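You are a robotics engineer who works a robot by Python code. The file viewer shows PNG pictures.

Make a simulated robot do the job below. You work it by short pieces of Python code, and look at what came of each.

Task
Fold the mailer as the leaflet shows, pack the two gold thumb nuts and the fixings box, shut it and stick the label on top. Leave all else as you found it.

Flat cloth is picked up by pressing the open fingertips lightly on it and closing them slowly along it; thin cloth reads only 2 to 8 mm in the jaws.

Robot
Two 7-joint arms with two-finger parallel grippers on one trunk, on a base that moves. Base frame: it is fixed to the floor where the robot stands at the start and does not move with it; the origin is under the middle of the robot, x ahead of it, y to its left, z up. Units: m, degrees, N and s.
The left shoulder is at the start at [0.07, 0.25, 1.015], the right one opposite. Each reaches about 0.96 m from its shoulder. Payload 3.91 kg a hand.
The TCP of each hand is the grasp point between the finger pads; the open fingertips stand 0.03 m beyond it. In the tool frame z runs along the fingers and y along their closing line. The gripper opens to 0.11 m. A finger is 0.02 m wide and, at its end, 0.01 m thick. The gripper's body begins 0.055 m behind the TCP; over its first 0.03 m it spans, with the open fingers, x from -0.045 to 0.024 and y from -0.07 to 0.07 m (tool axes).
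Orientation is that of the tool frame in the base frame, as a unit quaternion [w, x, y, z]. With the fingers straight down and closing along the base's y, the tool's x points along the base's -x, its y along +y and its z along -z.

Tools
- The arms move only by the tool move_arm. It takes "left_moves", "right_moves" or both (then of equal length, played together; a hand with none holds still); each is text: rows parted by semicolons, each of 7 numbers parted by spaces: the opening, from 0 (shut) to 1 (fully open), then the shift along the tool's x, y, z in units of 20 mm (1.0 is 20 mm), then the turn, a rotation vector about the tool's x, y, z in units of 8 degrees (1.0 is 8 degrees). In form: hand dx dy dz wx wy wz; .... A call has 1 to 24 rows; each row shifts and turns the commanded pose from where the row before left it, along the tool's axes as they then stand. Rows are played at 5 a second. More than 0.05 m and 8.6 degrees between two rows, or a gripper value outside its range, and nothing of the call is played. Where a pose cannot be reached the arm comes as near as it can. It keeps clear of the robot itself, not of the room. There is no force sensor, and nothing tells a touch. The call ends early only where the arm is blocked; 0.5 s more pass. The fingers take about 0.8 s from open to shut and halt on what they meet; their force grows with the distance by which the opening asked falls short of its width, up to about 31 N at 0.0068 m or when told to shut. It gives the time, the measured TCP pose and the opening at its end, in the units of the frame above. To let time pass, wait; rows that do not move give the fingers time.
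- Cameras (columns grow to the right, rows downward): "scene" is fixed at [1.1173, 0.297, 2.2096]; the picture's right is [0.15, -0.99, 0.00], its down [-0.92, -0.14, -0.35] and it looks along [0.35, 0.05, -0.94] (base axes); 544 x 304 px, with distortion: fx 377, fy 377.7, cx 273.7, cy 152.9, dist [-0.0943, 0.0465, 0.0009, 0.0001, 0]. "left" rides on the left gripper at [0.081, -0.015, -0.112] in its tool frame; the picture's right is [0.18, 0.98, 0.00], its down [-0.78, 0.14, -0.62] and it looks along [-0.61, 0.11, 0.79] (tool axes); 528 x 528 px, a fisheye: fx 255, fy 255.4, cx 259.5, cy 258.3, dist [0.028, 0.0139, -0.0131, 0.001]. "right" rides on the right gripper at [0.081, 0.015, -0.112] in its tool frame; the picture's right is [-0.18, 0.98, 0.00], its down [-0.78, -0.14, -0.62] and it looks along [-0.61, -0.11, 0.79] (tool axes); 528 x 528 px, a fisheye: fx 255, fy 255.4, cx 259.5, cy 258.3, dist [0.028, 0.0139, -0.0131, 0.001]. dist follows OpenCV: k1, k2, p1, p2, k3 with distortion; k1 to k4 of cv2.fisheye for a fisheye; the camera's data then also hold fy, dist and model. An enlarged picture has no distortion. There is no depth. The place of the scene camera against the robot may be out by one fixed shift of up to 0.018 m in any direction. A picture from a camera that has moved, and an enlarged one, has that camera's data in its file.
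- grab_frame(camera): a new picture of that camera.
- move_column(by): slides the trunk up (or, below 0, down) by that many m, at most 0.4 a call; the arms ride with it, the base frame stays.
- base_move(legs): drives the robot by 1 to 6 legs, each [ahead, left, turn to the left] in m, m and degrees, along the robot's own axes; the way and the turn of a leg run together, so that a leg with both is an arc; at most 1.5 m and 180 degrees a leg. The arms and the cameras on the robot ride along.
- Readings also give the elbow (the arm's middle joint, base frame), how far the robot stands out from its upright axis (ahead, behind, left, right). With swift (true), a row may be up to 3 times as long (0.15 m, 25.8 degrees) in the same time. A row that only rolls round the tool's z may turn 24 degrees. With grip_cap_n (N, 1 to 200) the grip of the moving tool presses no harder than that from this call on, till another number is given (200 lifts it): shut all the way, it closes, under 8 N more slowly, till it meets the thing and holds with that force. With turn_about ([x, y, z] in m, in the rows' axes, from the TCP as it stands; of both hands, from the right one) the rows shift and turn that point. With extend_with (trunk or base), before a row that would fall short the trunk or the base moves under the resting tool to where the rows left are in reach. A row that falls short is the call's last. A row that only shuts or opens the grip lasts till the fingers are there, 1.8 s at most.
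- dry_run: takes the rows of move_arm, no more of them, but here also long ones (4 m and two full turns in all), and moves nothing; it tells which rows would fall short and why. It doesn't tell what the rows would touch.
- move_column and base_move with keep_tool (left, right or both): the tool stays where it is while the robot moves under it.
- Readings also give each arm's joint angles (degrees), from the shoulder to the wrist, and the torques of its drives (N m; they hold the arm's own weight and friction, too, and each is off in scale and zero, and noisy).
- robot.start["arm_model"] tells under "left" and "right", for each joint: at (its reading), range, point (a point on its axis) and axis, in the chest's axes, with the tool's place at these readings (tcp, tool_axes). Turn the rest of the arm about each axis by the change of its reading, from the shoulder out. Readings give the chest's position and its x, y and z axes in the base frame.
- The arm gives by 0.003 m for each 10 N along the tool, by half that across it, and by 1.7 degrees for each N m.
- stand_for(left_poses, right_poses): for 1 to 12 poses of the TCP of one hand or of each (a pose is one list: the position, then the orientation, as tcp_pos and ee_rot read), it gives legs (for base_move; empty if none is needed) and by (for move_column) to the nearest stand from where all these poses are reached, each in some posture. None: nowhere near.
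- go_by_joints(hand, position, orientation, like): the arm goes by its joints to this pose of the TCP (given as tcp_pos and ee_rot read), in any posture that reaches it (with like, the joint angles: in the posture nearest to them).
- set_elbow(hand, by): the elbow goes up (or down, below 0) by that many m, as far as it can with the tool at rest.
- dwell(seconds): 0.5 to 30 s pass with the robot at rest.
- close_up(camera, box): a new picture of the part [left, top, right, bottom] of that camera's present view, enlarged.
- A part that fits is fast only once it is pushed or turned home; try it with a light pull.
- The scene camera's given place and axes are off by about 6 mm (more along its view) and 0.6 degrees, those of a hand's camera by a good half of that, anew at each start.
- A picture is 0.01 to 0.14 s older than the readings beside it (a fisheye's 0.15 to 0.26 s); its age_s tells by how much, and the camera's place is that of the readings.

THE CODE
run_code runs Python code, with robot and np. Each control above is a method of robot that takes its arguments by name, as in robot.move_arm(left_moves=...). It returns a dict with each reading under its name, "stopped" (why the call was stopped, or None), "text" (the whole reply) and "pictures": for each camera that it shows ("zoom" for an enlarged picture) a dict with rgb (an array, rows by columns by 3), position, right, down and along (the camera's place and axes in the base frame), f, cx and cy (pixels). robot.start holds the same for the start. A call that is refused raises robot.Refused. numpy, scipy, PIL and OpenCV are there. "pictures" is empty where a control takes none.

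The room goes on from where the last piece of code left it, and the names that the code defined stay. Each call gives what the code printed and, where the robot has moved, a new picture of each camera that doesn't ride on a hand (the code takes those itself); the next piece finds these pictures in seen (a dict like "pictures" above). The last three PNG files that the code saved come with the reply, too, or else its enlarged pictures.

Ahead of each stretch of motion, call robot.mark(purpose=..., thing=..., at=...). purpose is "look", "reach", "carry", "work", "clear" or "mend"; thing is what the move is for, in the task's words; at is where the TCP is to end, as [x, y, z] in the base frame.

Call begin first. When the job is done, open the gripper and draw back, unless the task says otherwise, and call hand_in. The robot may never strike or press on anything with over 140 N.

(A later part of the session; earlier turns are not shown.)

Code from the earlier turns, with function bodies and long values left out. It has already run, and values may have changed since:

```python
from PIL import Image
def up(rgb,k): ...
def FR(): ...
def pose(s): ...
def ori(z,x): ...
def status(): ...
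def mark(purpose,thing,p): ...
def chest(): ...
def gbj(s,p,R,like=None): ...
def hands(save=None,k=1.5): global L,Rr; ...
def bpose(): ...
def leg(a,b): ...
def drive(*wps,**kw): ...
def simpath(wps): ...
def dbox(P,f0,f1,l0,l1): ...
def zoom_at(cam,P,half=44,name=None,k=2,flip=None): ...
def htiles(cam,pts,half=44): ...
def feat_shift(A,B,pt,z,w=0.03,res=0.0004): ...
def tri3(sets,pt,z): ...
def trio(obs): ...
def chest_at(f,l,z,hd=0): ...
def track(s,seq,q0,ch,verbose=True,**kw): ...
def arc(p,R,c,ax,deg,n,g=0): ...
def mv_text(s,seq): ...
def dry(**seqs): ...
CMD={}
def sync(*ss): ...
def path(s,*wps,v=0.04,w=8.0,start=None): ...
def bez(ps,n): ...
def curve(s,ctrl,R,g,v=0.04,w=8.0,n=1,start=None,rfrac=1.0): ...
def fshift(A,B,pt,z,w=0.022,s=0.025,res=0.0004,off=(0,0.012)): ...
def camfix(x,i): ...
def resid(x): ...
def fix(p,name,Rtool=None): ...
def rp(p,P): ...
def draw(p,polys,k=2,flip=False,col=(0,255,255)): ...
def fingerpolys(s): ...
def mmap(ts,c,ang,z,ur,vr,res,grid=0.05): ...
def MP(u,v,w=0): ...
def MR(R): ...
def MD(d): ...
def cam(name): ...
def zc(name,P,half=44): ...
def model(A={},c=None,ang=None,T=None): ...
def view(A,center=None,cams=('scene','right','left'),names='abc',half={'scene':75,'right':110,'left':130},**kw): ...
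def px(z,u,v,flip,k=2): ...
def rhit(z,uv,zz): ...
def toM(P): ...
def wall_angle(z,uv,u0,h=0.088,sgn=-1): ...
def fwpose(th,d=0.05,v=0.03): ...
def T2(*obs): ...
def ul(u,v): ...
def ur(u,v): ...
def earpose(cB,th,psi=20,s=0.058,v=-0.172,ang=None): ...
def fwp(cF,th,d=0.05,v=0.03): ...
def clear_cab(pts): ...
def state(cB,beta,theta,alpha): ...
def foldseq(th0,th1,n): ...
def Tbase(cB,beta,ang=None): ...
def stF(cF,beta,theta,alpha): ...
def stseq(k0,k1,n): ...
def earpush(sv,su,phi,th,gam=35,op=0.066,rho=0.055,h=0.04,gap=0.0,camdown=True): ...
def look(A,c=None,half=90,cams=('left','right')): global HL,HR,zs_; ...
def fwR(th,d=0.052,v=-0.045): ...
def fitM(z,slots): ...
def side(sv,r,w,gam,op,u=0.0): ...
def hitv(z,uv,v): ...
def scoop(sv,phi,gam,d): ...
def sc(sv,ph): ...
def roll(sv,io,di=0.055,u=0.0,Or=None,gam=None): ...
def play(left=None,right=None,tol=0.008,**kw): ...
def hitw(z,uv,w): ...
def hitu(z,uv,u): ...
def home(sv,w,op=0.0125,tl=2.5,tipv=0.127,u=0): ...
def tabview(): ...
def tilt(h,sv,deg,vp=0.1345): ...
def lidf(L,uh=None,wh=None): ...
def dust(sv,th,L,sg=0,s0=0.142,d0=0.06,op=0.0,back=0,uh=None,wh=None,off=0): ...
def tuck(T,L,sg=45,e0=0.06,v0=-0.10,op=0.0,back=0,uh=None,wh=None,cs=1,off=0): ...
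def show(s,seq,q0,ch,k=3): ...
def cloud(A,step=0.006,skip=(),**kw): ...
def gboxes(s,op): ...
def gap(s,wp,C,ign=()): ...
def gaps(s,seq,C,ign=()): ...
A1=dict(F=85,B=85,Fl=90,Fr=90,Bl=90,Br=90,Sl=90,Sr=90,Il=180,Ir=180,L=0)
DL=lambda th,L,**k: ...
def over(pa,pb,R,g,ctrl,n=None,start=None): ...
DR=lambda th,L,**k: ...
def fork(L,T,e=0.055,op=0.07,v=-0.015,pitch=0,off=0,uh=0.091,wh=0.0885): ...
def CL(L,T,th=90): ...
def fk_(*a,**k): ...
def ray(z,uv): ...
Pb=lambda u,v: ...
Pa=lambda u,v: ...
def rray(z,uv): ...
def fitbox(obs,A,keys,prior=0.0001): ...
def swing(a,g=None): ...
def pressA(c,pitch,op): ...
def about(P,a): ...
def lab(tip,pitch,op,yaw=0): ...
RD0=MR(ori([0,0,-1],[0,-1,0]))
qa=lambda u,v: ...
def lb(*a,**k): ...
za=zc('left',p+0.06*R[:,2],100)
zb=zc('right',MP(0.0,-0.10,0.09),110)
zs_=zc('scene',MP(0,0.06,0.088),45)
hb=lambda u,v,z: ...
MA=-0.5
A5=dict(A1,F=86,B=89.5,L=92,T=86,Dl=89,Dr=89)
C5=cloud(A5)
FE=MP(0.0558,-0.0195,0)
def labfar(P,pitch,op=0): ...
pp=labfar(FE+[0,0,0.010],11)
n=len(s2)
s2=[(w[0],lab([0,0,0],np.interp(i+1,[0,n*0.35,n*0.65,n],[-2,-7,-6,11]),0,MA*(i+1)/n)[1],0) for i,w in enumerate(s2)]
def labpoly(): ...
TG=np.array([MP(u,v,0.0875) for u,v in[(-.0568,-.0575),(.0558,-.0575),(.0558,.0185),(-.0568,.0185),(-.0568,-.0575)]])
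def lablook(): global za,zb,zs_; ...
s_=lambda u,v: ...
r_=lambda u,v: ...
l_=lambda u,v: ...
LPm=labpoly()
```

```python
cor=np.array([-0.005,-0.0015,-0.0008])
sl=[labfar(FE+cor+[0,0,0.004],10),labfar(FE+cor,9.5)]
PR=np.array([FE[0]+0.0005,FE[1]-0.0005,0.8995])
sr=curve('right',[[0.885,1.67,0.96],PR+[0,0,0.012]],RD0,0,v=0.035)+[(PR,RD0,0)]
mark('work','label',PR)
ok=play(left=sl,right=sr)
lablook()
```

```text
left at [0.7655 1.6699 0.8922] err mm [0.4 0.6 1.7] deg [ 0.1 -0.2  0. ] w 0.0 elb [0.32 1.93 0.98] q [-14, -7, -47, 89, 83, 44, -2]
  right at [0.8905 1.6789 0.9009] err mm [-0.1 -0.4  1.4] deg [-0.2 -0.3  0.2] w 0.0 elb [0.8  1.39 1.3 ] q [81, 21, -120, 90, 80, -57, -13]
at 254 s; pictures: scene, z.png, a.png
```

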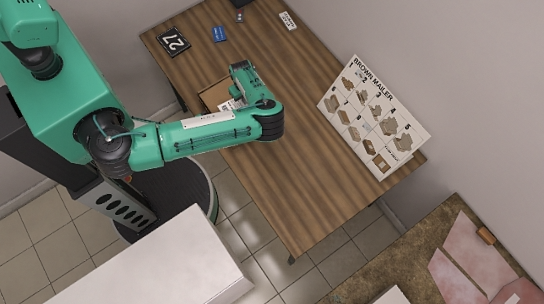

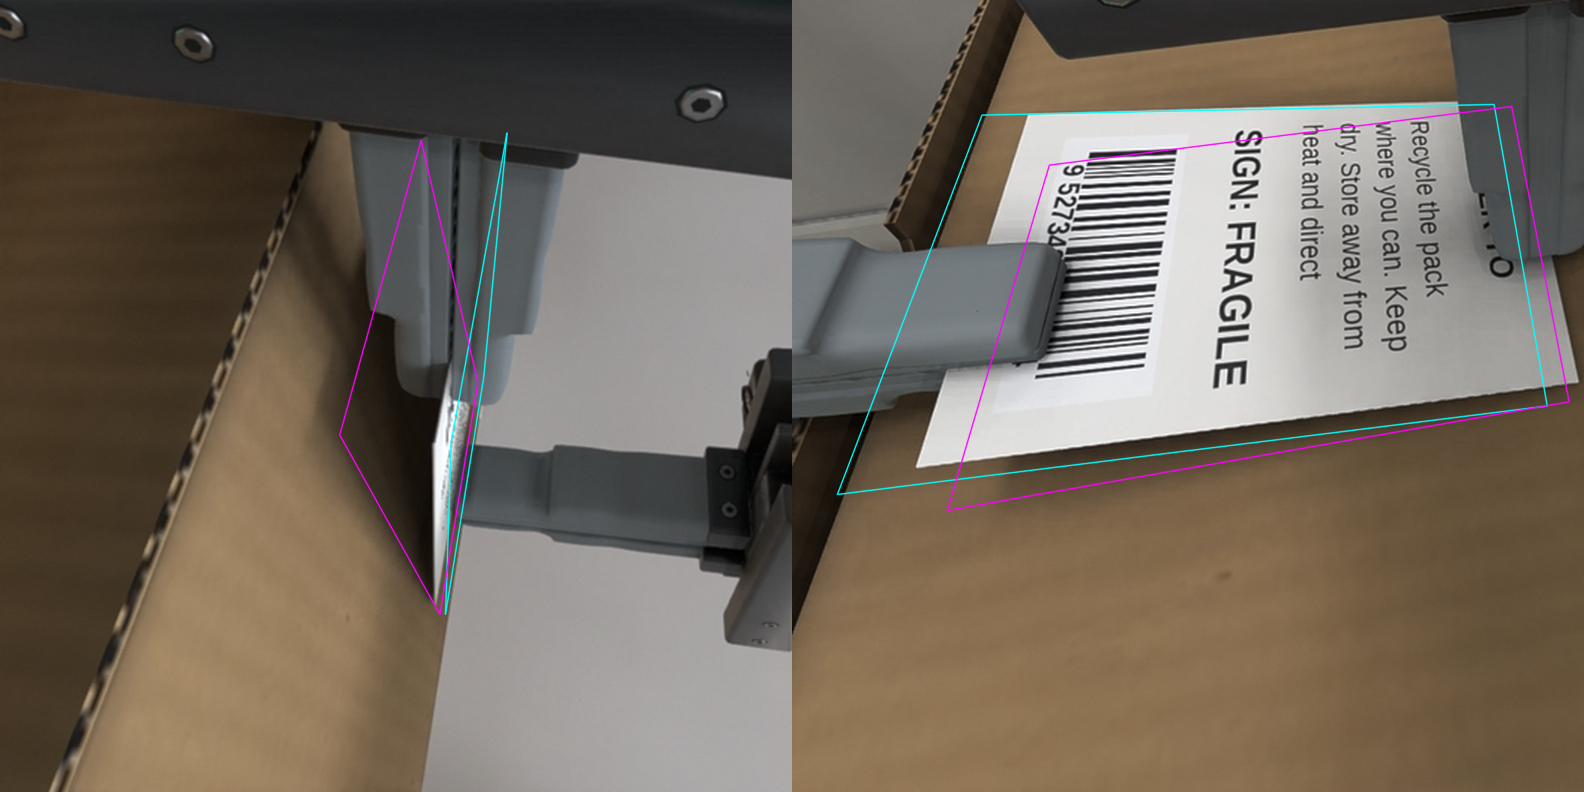

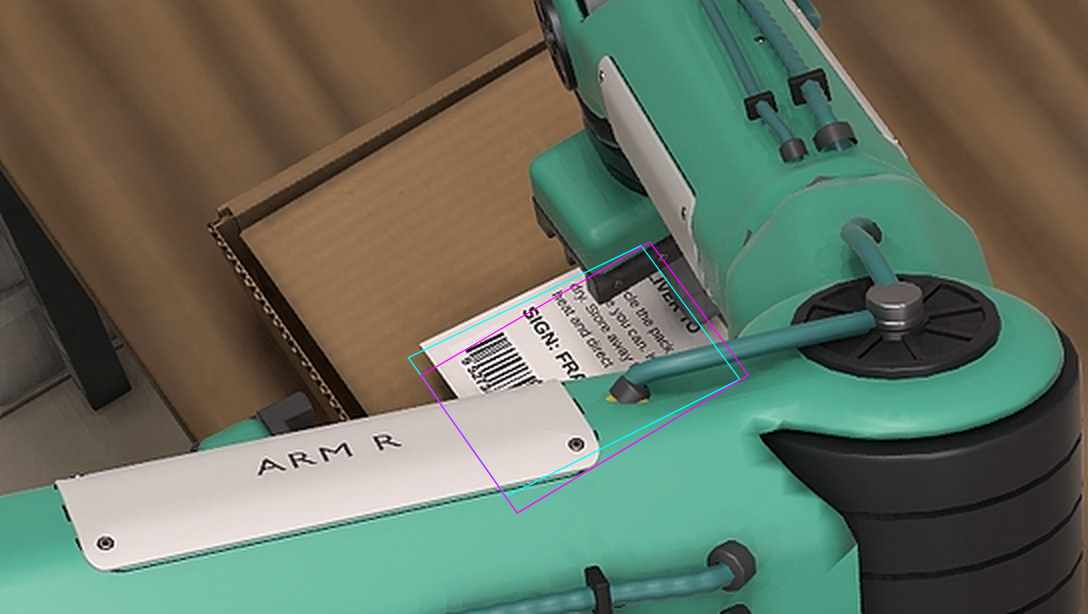

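```python
p,R,_=CMD['left']; up_=-R[:,1]
sl=[(p+up_*0.002,R,0.007/0.11)]; sl+=[(p+up_*0.002-R[:,2]*d,R,0.007/0.11) for d in(0.012,0.026,0.042)]
dry(left=sl)
mark('clear','label',sl[-1][0])
pr=CMD['right']
ok=play(left=sl[:1],right=[(pr[0]-[0,0,0.0008],RD0,0)]) and play(left=sl[1:])
lablook()
```

```text
every row is in reach
  left at [0.7649 1.668  0.8926] err mm [-0.5 -1.4  0.2] deg [-0.1 -0.3  0.1] w 0.0083 elb [0.32 1.93 0.98] q [-14, -7, -47, 89, 83, 44, -1]
  right at [0.8898 1.6801 0.9003] err mm [-0.8  0.8  1.6] deg [-0.2 -0.3  0.2] w 0.0 elb [0.8  1.39 1.3 ] q [81, 21, -120, 90, 80, -57, -14]
  left at [0.7235 1.6701 0.9007] err mm [-0.5  0.4  1.3] deg [-0.2 -0.3 -0. ] w 0.008 elb [0.29 1.95 0.98] q [-18, -5, -50, 92, 80, 46, -1]
at 256 s; pictures: scene, z.png, a.png
```

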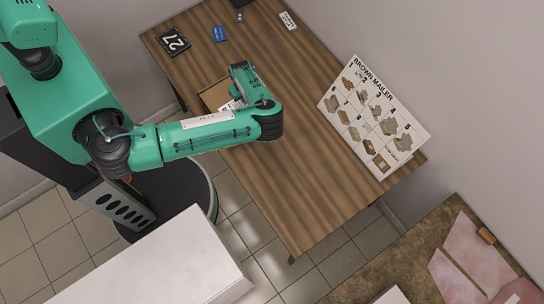

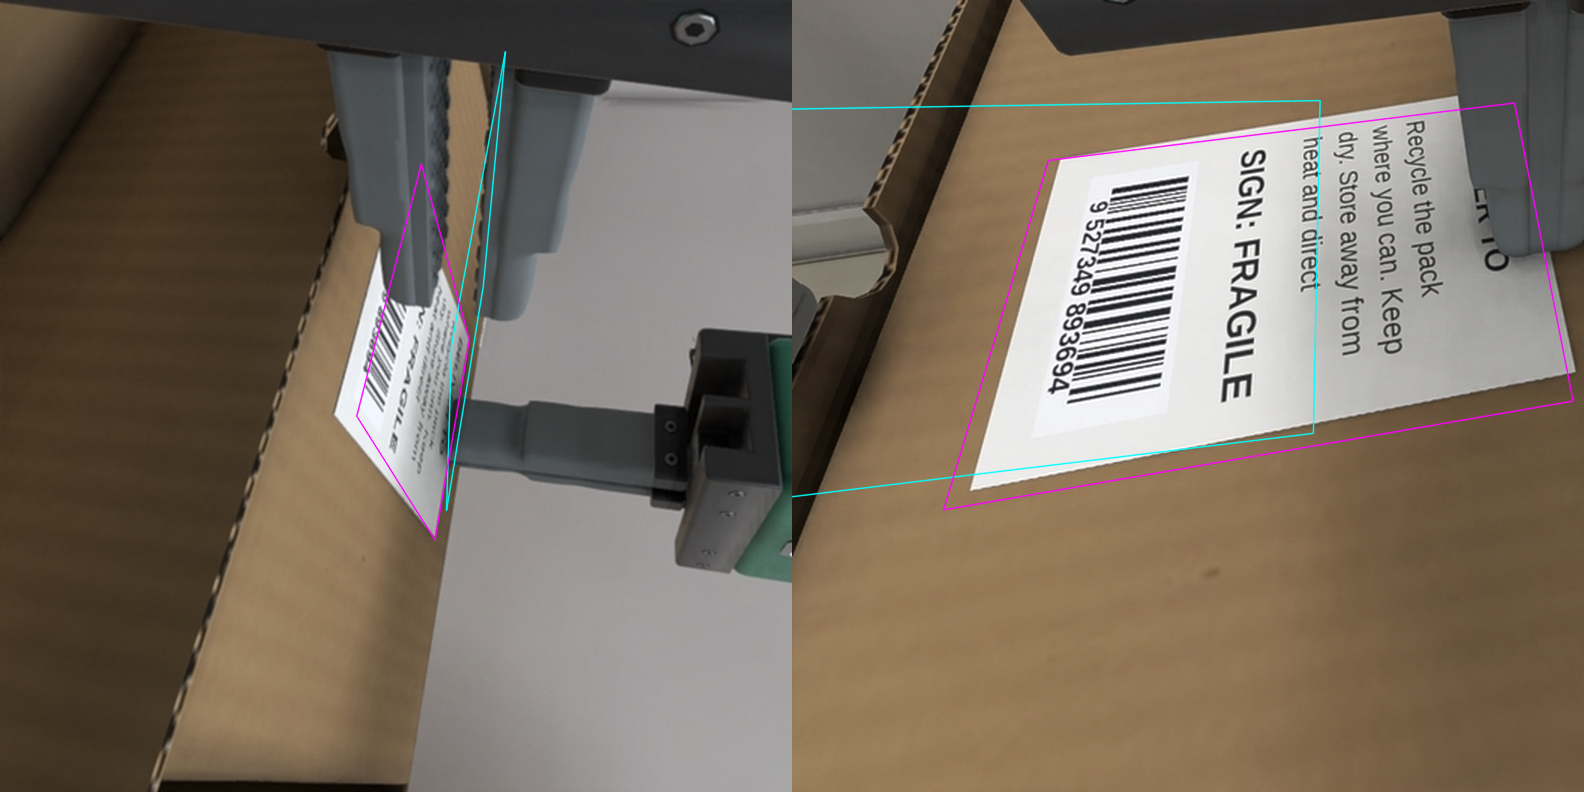

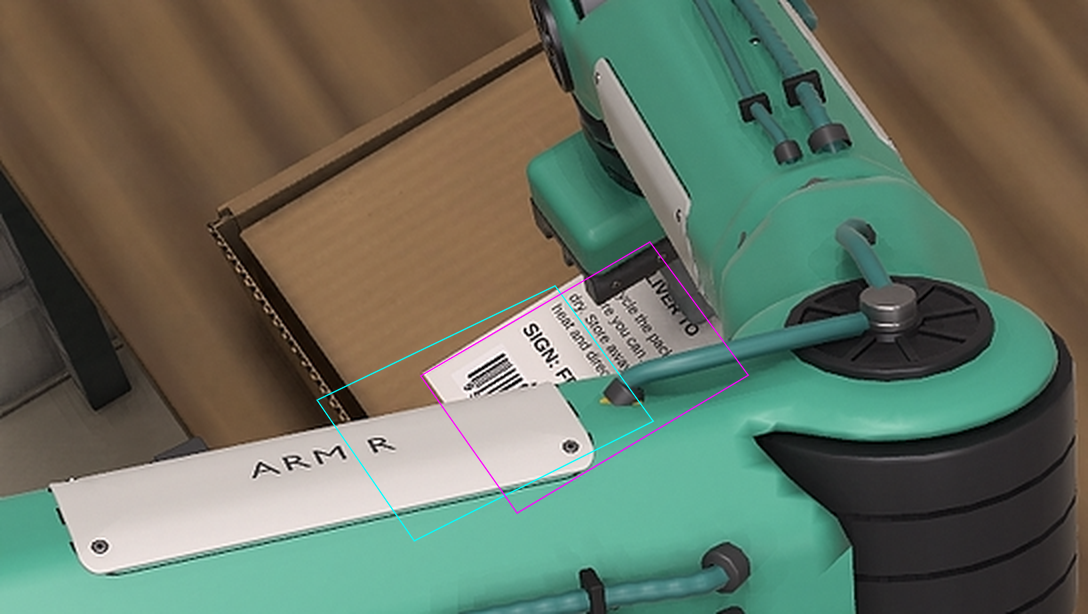

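```python
RT=MR(ori([np.sin(np.radians(1.5)),0,-np.cos(np.radians(1.5))],[0,-1,0]))
c0=np.array([0.8360,1.6812,0.8965]); U=np.array([0,0,1.]); Vv=MR(np.eye(3))[:,1]
pr=CMD['right'][0]; go=0.082/0.11
s1=[(pr+U*0.010,RD0,0),((pr+c0)/2+U*0.014,RT,0),(c0+U*0.009,RT,0),(c0,RT,0),(c0,RT,0),(c0,RT,0)]
mark('work','label',c0)
ok=play(right=s1)
if ok: ok=play(right=[(c0,RT,go*k) for k in(0.2,0.4,0.6,0.8,1.0,1.0)])
za=zc('left',MP(-0.02,-0.02,0.09),110); zb=zc('right',MP(0,-0.03,0.09),130)
Image.fromarray(np.hstack([draw(p,[{'p':TG,'c':(255,0,255)}],1.5,True) for p in(za,zb)])).save('z.png')
```

```text
right at [0.8335 1.6819 0.8974] err mm [-2.5  0.7  0.9] deg [ 0.  -0.2  0.1] w 0.0 elb [0.79 1.38 1.29] q [80, 22, -122, 100, 71, -57, -1]
  right at [0.8337 1.6813 0.8971] err mm [-2.3  0.1  0.6] deg [ 0.  -0.2  0.2] w 0.0817 elb [0.79 1.38 1.29] q [80, 22, -122, 100, 70, -57, -1]
at 259 s; pictures: scene, z.png
```

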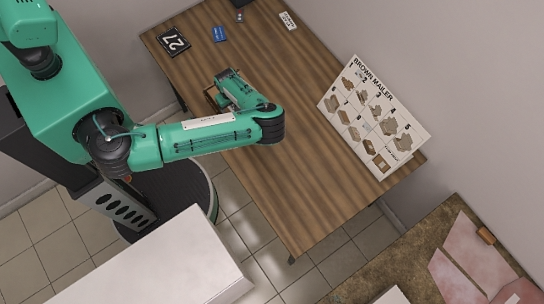

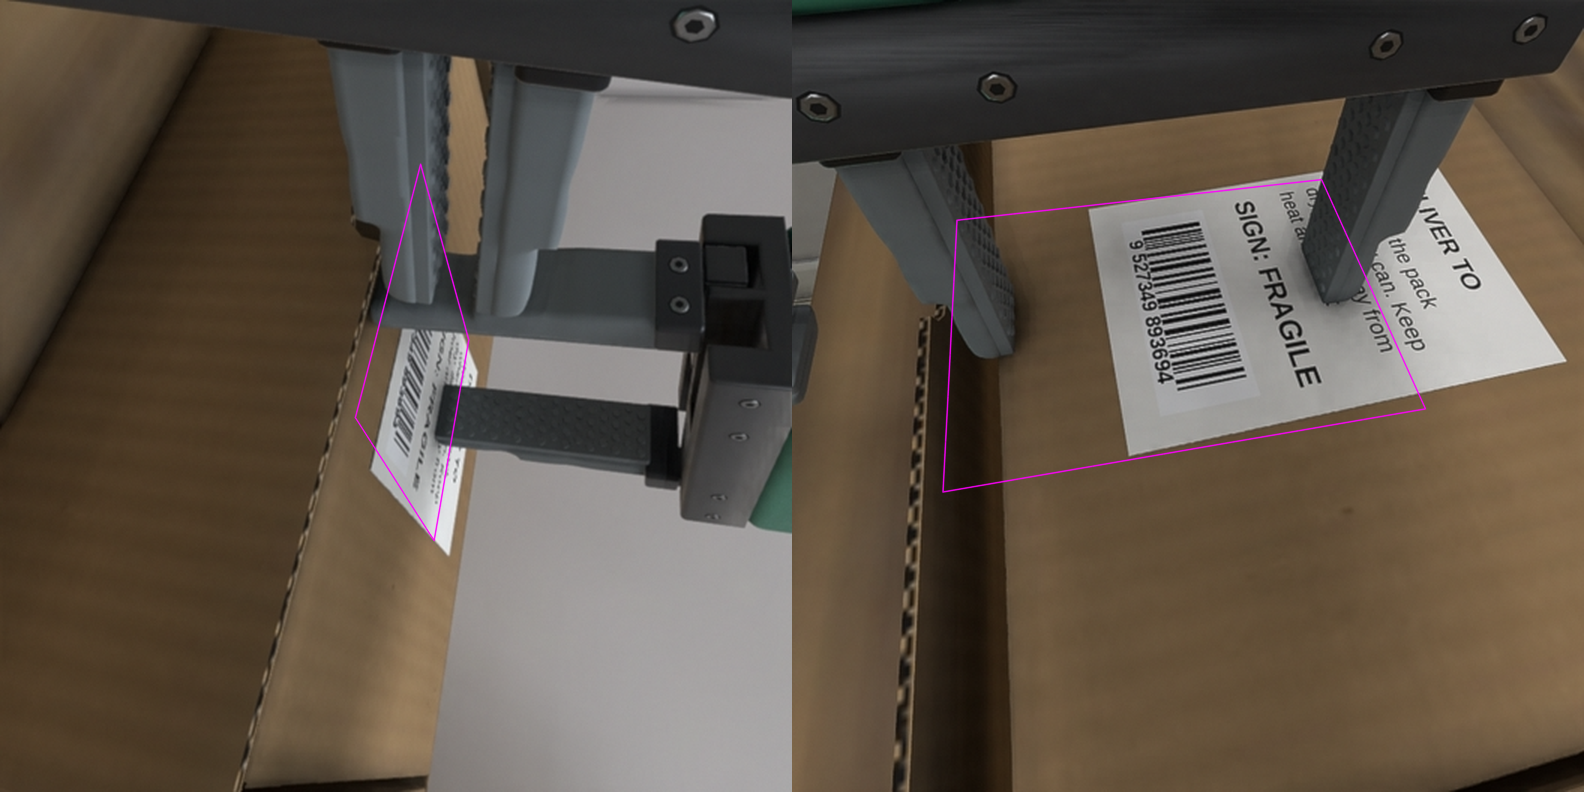

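```python
look(None,MP(0.03,0,0.06),70)
zb2=zc('right',MP(0.03,-0.125,0.07),130); za2=zc('left',MP(0.0,-0.12,0.06),110)
Image.fromarray(np.hstack([draw(p,[],1.5,True) for p in(za2,zb2)])).save('z.png')
```

```text
at 259 s; pictures: a.png, h.png, z.png
```

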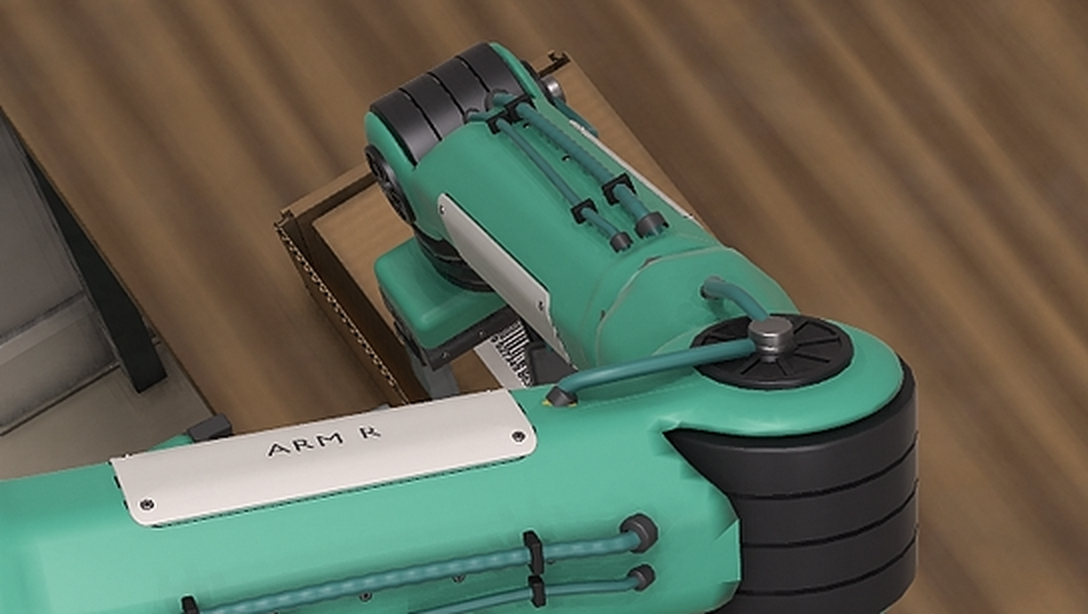

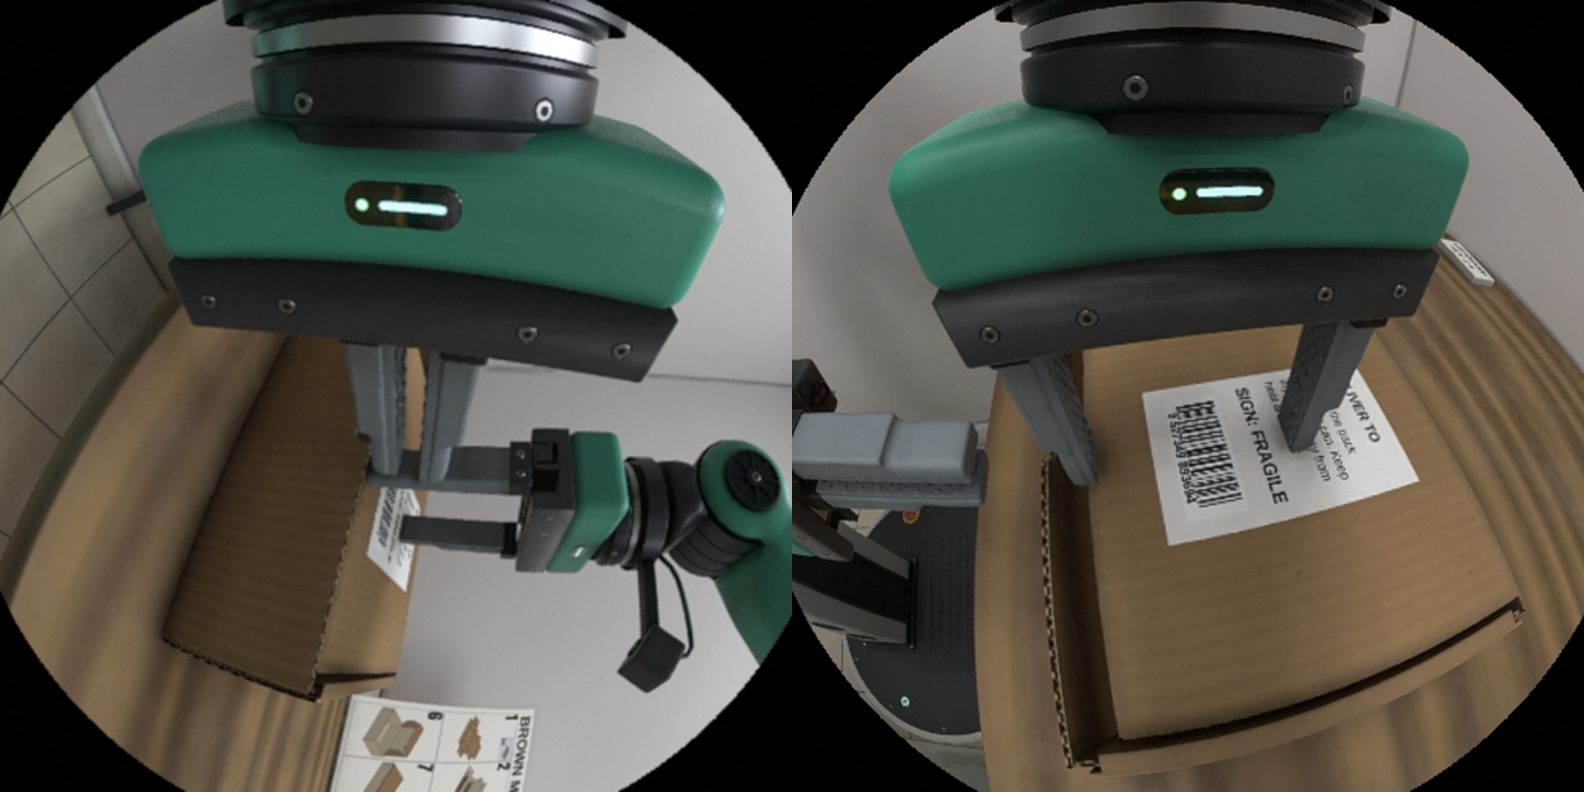

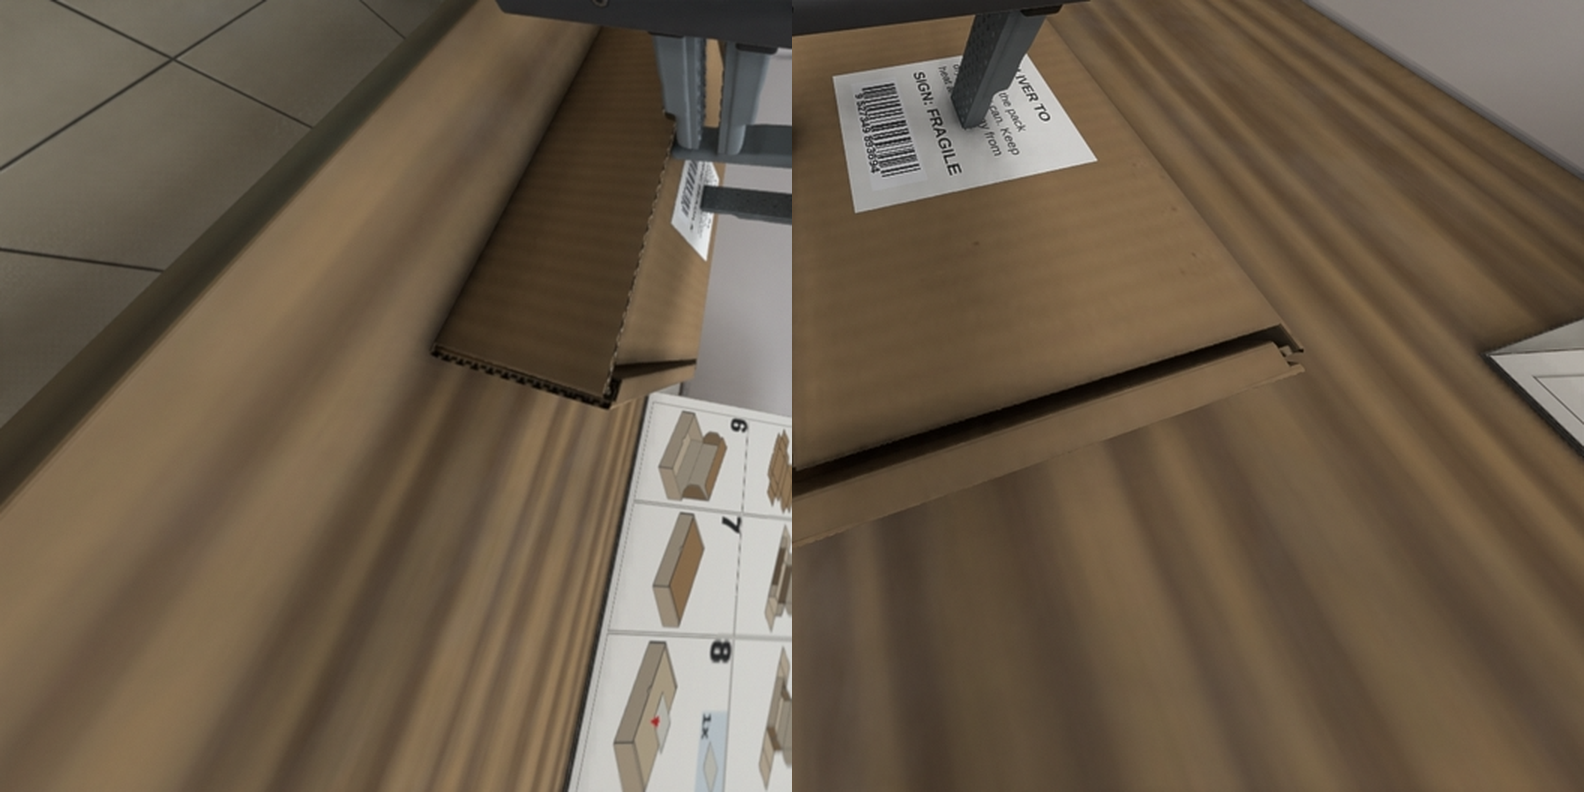

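```python
zb3=zc('right',[0.785,1.572,0.868],45); zb4=zc('right',[0.955,1.572,0.868],35)
Image.fromarray(np.hstack([draw(p,[],1.5,True) for p in(zb3,zb4)])).save('z.png')
zs_=zc('scene',[0.86,1.83,0.868],38); up(zs_['rgb'],2).save('a.png')
h_=lambda u,v,z:rhit(HR,px(HR,u-792,v,True,1.5),z).round(4)
print('lid FR',h_(1118,738,0.865),'side front',h_(1093,772,0.871),'front wall',h_(1072,766,0.87),'lid BR',h_(1514,600,0.871),'side back',h_(1521,625,0.871))
print('label',h_(1143,392,0.866),h_(1169,545,0.866),h_(1419,481,0.869))
```

```text
lid FR [0.7896 1.5769 0.865 ] side front [0.7807 1.5665 0.871 ] front wall [0.7739 1.5687 0.87  ] lid BR [0.9554 1.5784 0.871 ] side back [0.9542 1.5665 0.871 ]
label [0.8172 1.7202 0.866 ] [0.8182 1.6443 0.866 ] [0.9328 1.6468 0.869 ]
at 259 s; pictures: z.png, a.png
```

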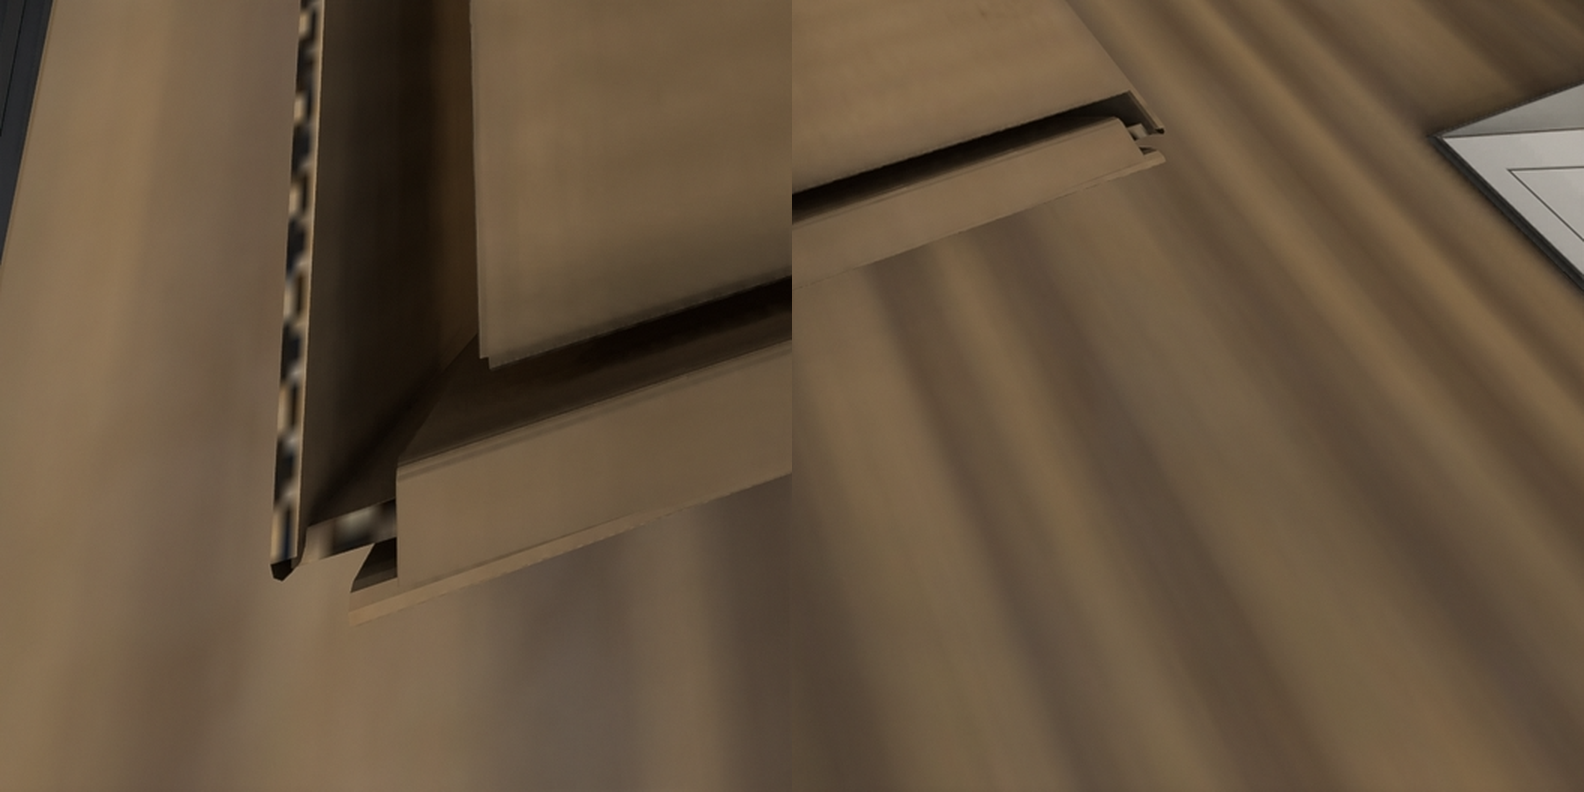

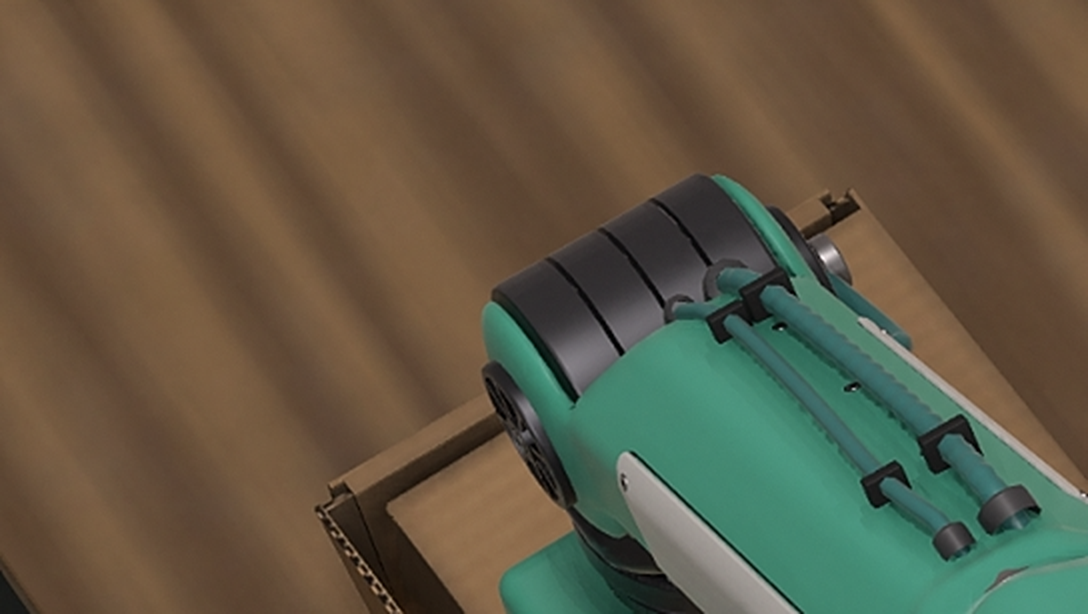

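```python
MC=np.array([0.8675,1.7003]); MA=-0.3
p,R,g=CMD['right']; op=g*0.11
tA=p+R@np.array([0,-(op/2+0.005),0.0235]); print(tA)
l0=lab([0.7715,1.670,0.8505],9.5,0,MA); l1=lab([0.7785,1.670,0.8505],9.5,0,MA)
pl0=CMD['left'][0]
sl=[(np.array([pl0[0]+0.002,pl0[1],pl0[2]-0.022]),l0[1],0),(l0[0]-[0.012,0,0],l0[1],0),l0]
sr=[pressA(tA,-2,op),pressA(tA,-5,op),pressA(tA-[0,0,0.0008],-6.5,op)]
mark('mend','lid of the mailer',sr[-1][0]-[0.008,0,0])
ok=play(left=sl,right=sr)
sl=[(l0[0]+(l1[0]-l0[0])*k,l0[1],0) for k in(0.33,0.67,1)]; sr=[pressA(tA-[0.008*k,0,0.0008],-6.5,op) for k in(0.33,0.67,1)]
if ok: ok=play(left=sl,right=sr)
def corners():
    global zb3,zb4,zs_
    zb3=zc('right',[0.785,1.572,0.868],45); zb4=zc('right',[0.955,1.572,0.868],35)
    Image.fromarray(np.hstack([draw(p,[],1.5,True) for p in(zb3,zb4)])).save('z.png')
    look(None,MP(0.0,0.03,0.06),55)
corners()
```

```text
[0.88259762 1.68079335 0.87421219]
  left at [0.7422 1.6703 0.8569] err mm [-0.7  0.2  1.6] deg [-0.1 -0.4 -0.1] w 0.0 elb [0.32 1.95 0.98] q [-14, -5, -49, 83, 78, 47, 8]
  right at [0.84   1.6822 0.9033] err mm [0.5 1.2 1.3] deg [-0.1 -0.8  0.1] w 0.0816 elb [0.79 1.38 1.29] q [81, 22, -121, 95, 83, -58, -12]
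  left at [0.7493 1.6711 0.8565] err mm [-0.6  1.   1.2] deg [-0.1 -0.7 -0.1] w 0.0 elb [0.32 1.94 0.98] q [-13, -6, -49, 83, 78, 47, 8]
  right at [0.8332 1.682  0.903 ] err mm [1.6 1.  1. ] deg [-0.2 -1.4  0.1] w 0.082 elb [0.79 1.38 1.3 ] q [81, 22, -121, 96, 81, -58, -10]
at 261 s; pictures: scene, z.png, a.png, h.png
```

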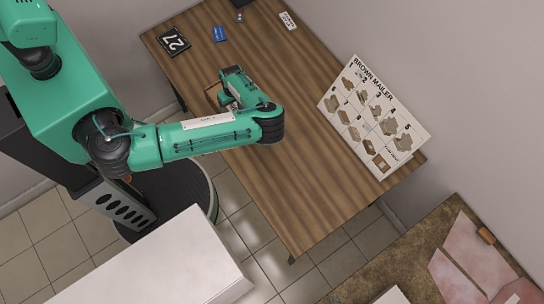

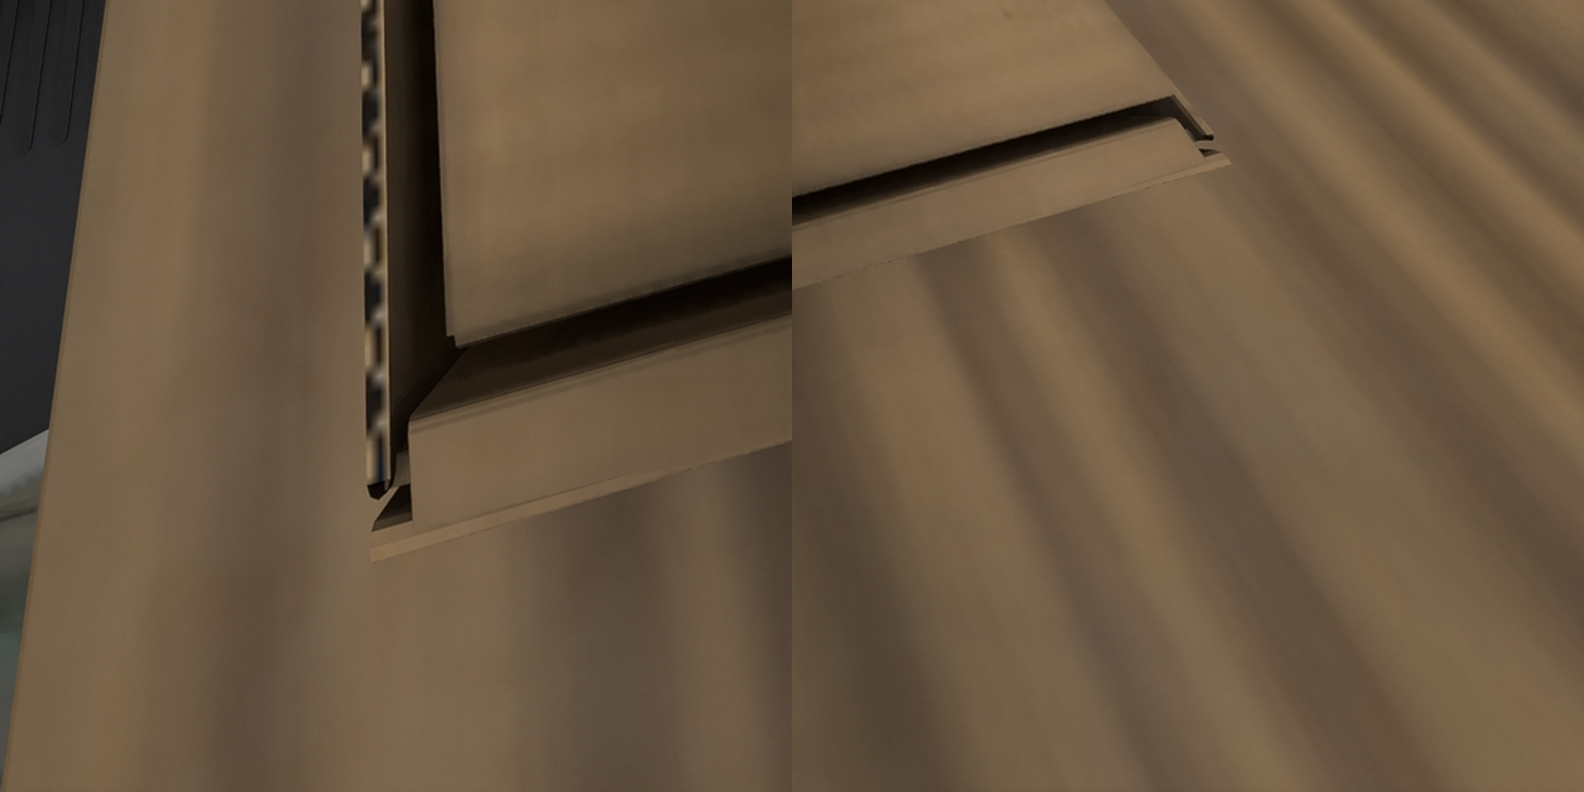

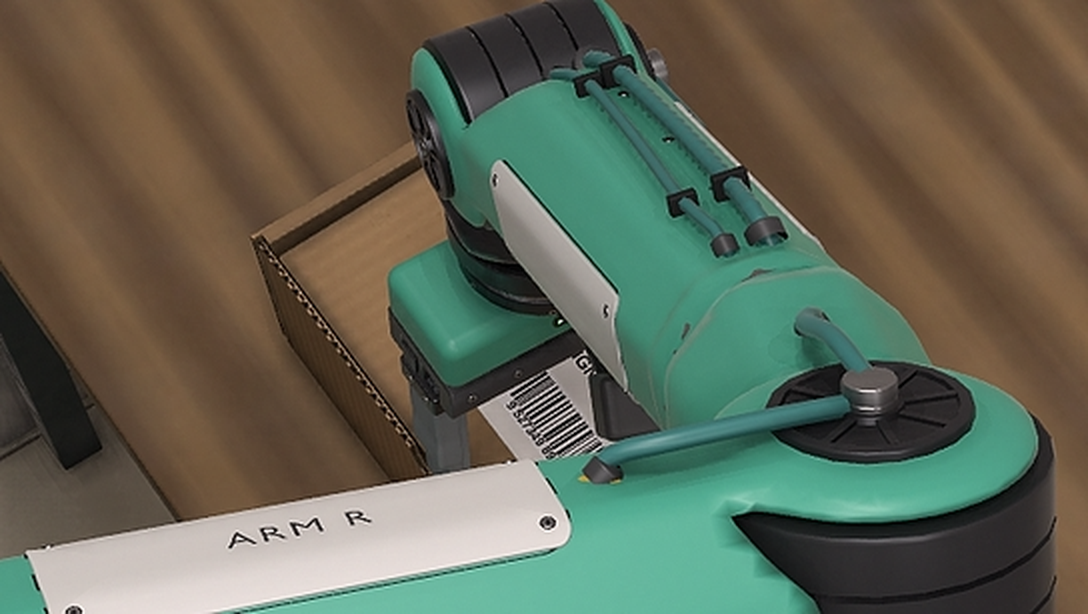

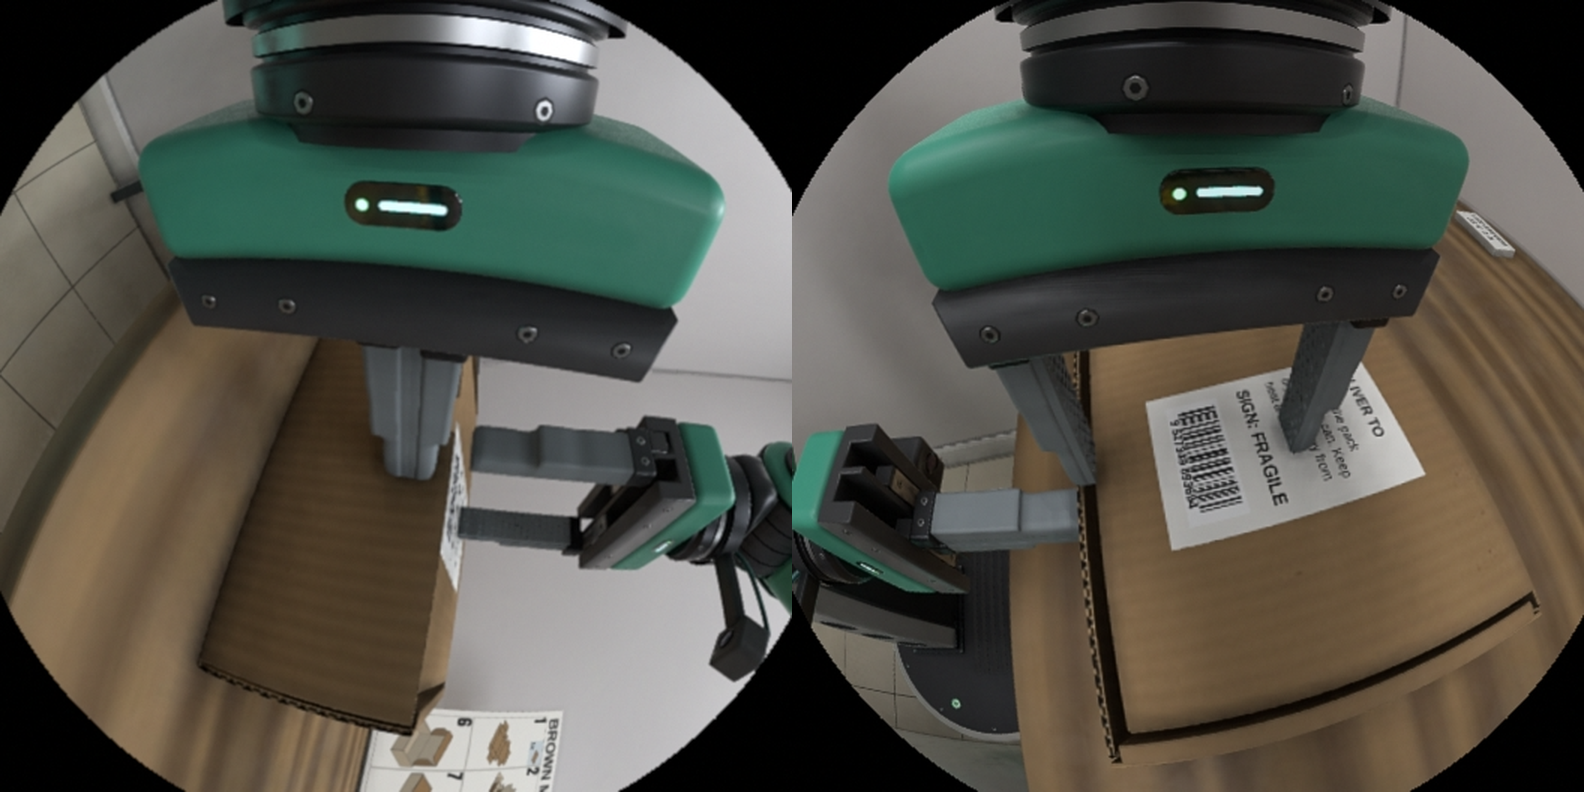

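```python
tB=tA-[0.011,0,0.0008]
ok=play(right=[pressA(tB,-6.5,op)])
mark('work','label',tB+[-0.01,0.026,0.033])
ok=play(right=[pressA(tB+[0.002,0,0.009],-4,op),pressA(tB+[0.02,0.012,0.013],0,op),pressA(tB+[0.042,0.026,0.012],2,op)])
corners()
zb=zc('right',[0.865,1.675,0.868],130); Image.fromarray(draw(zb,fingerpolys('right'),2,True)).save('a.png')
```

```text
right at [0.8308 1.683  0.9013] err mm [ 2.3  2.  -0.7] deg [-0.1 -1.4  0. ] w 0.0824 elb [0.79 1.38 1.3 ] q [81, 22, -121, 97, 81, -58, -9]
  right at [0.8642 1.7065 0.9049] err mm [-2.6 -0.5 -2.4] deg [ 0.  -0.1 -0. ] w 0.0819 elb [0.8 1.4 1.3] q [82, 18, -121, 94, 75, -57, -4]
at 263 s; pictures: scene, z.png, h.png, a.png
```

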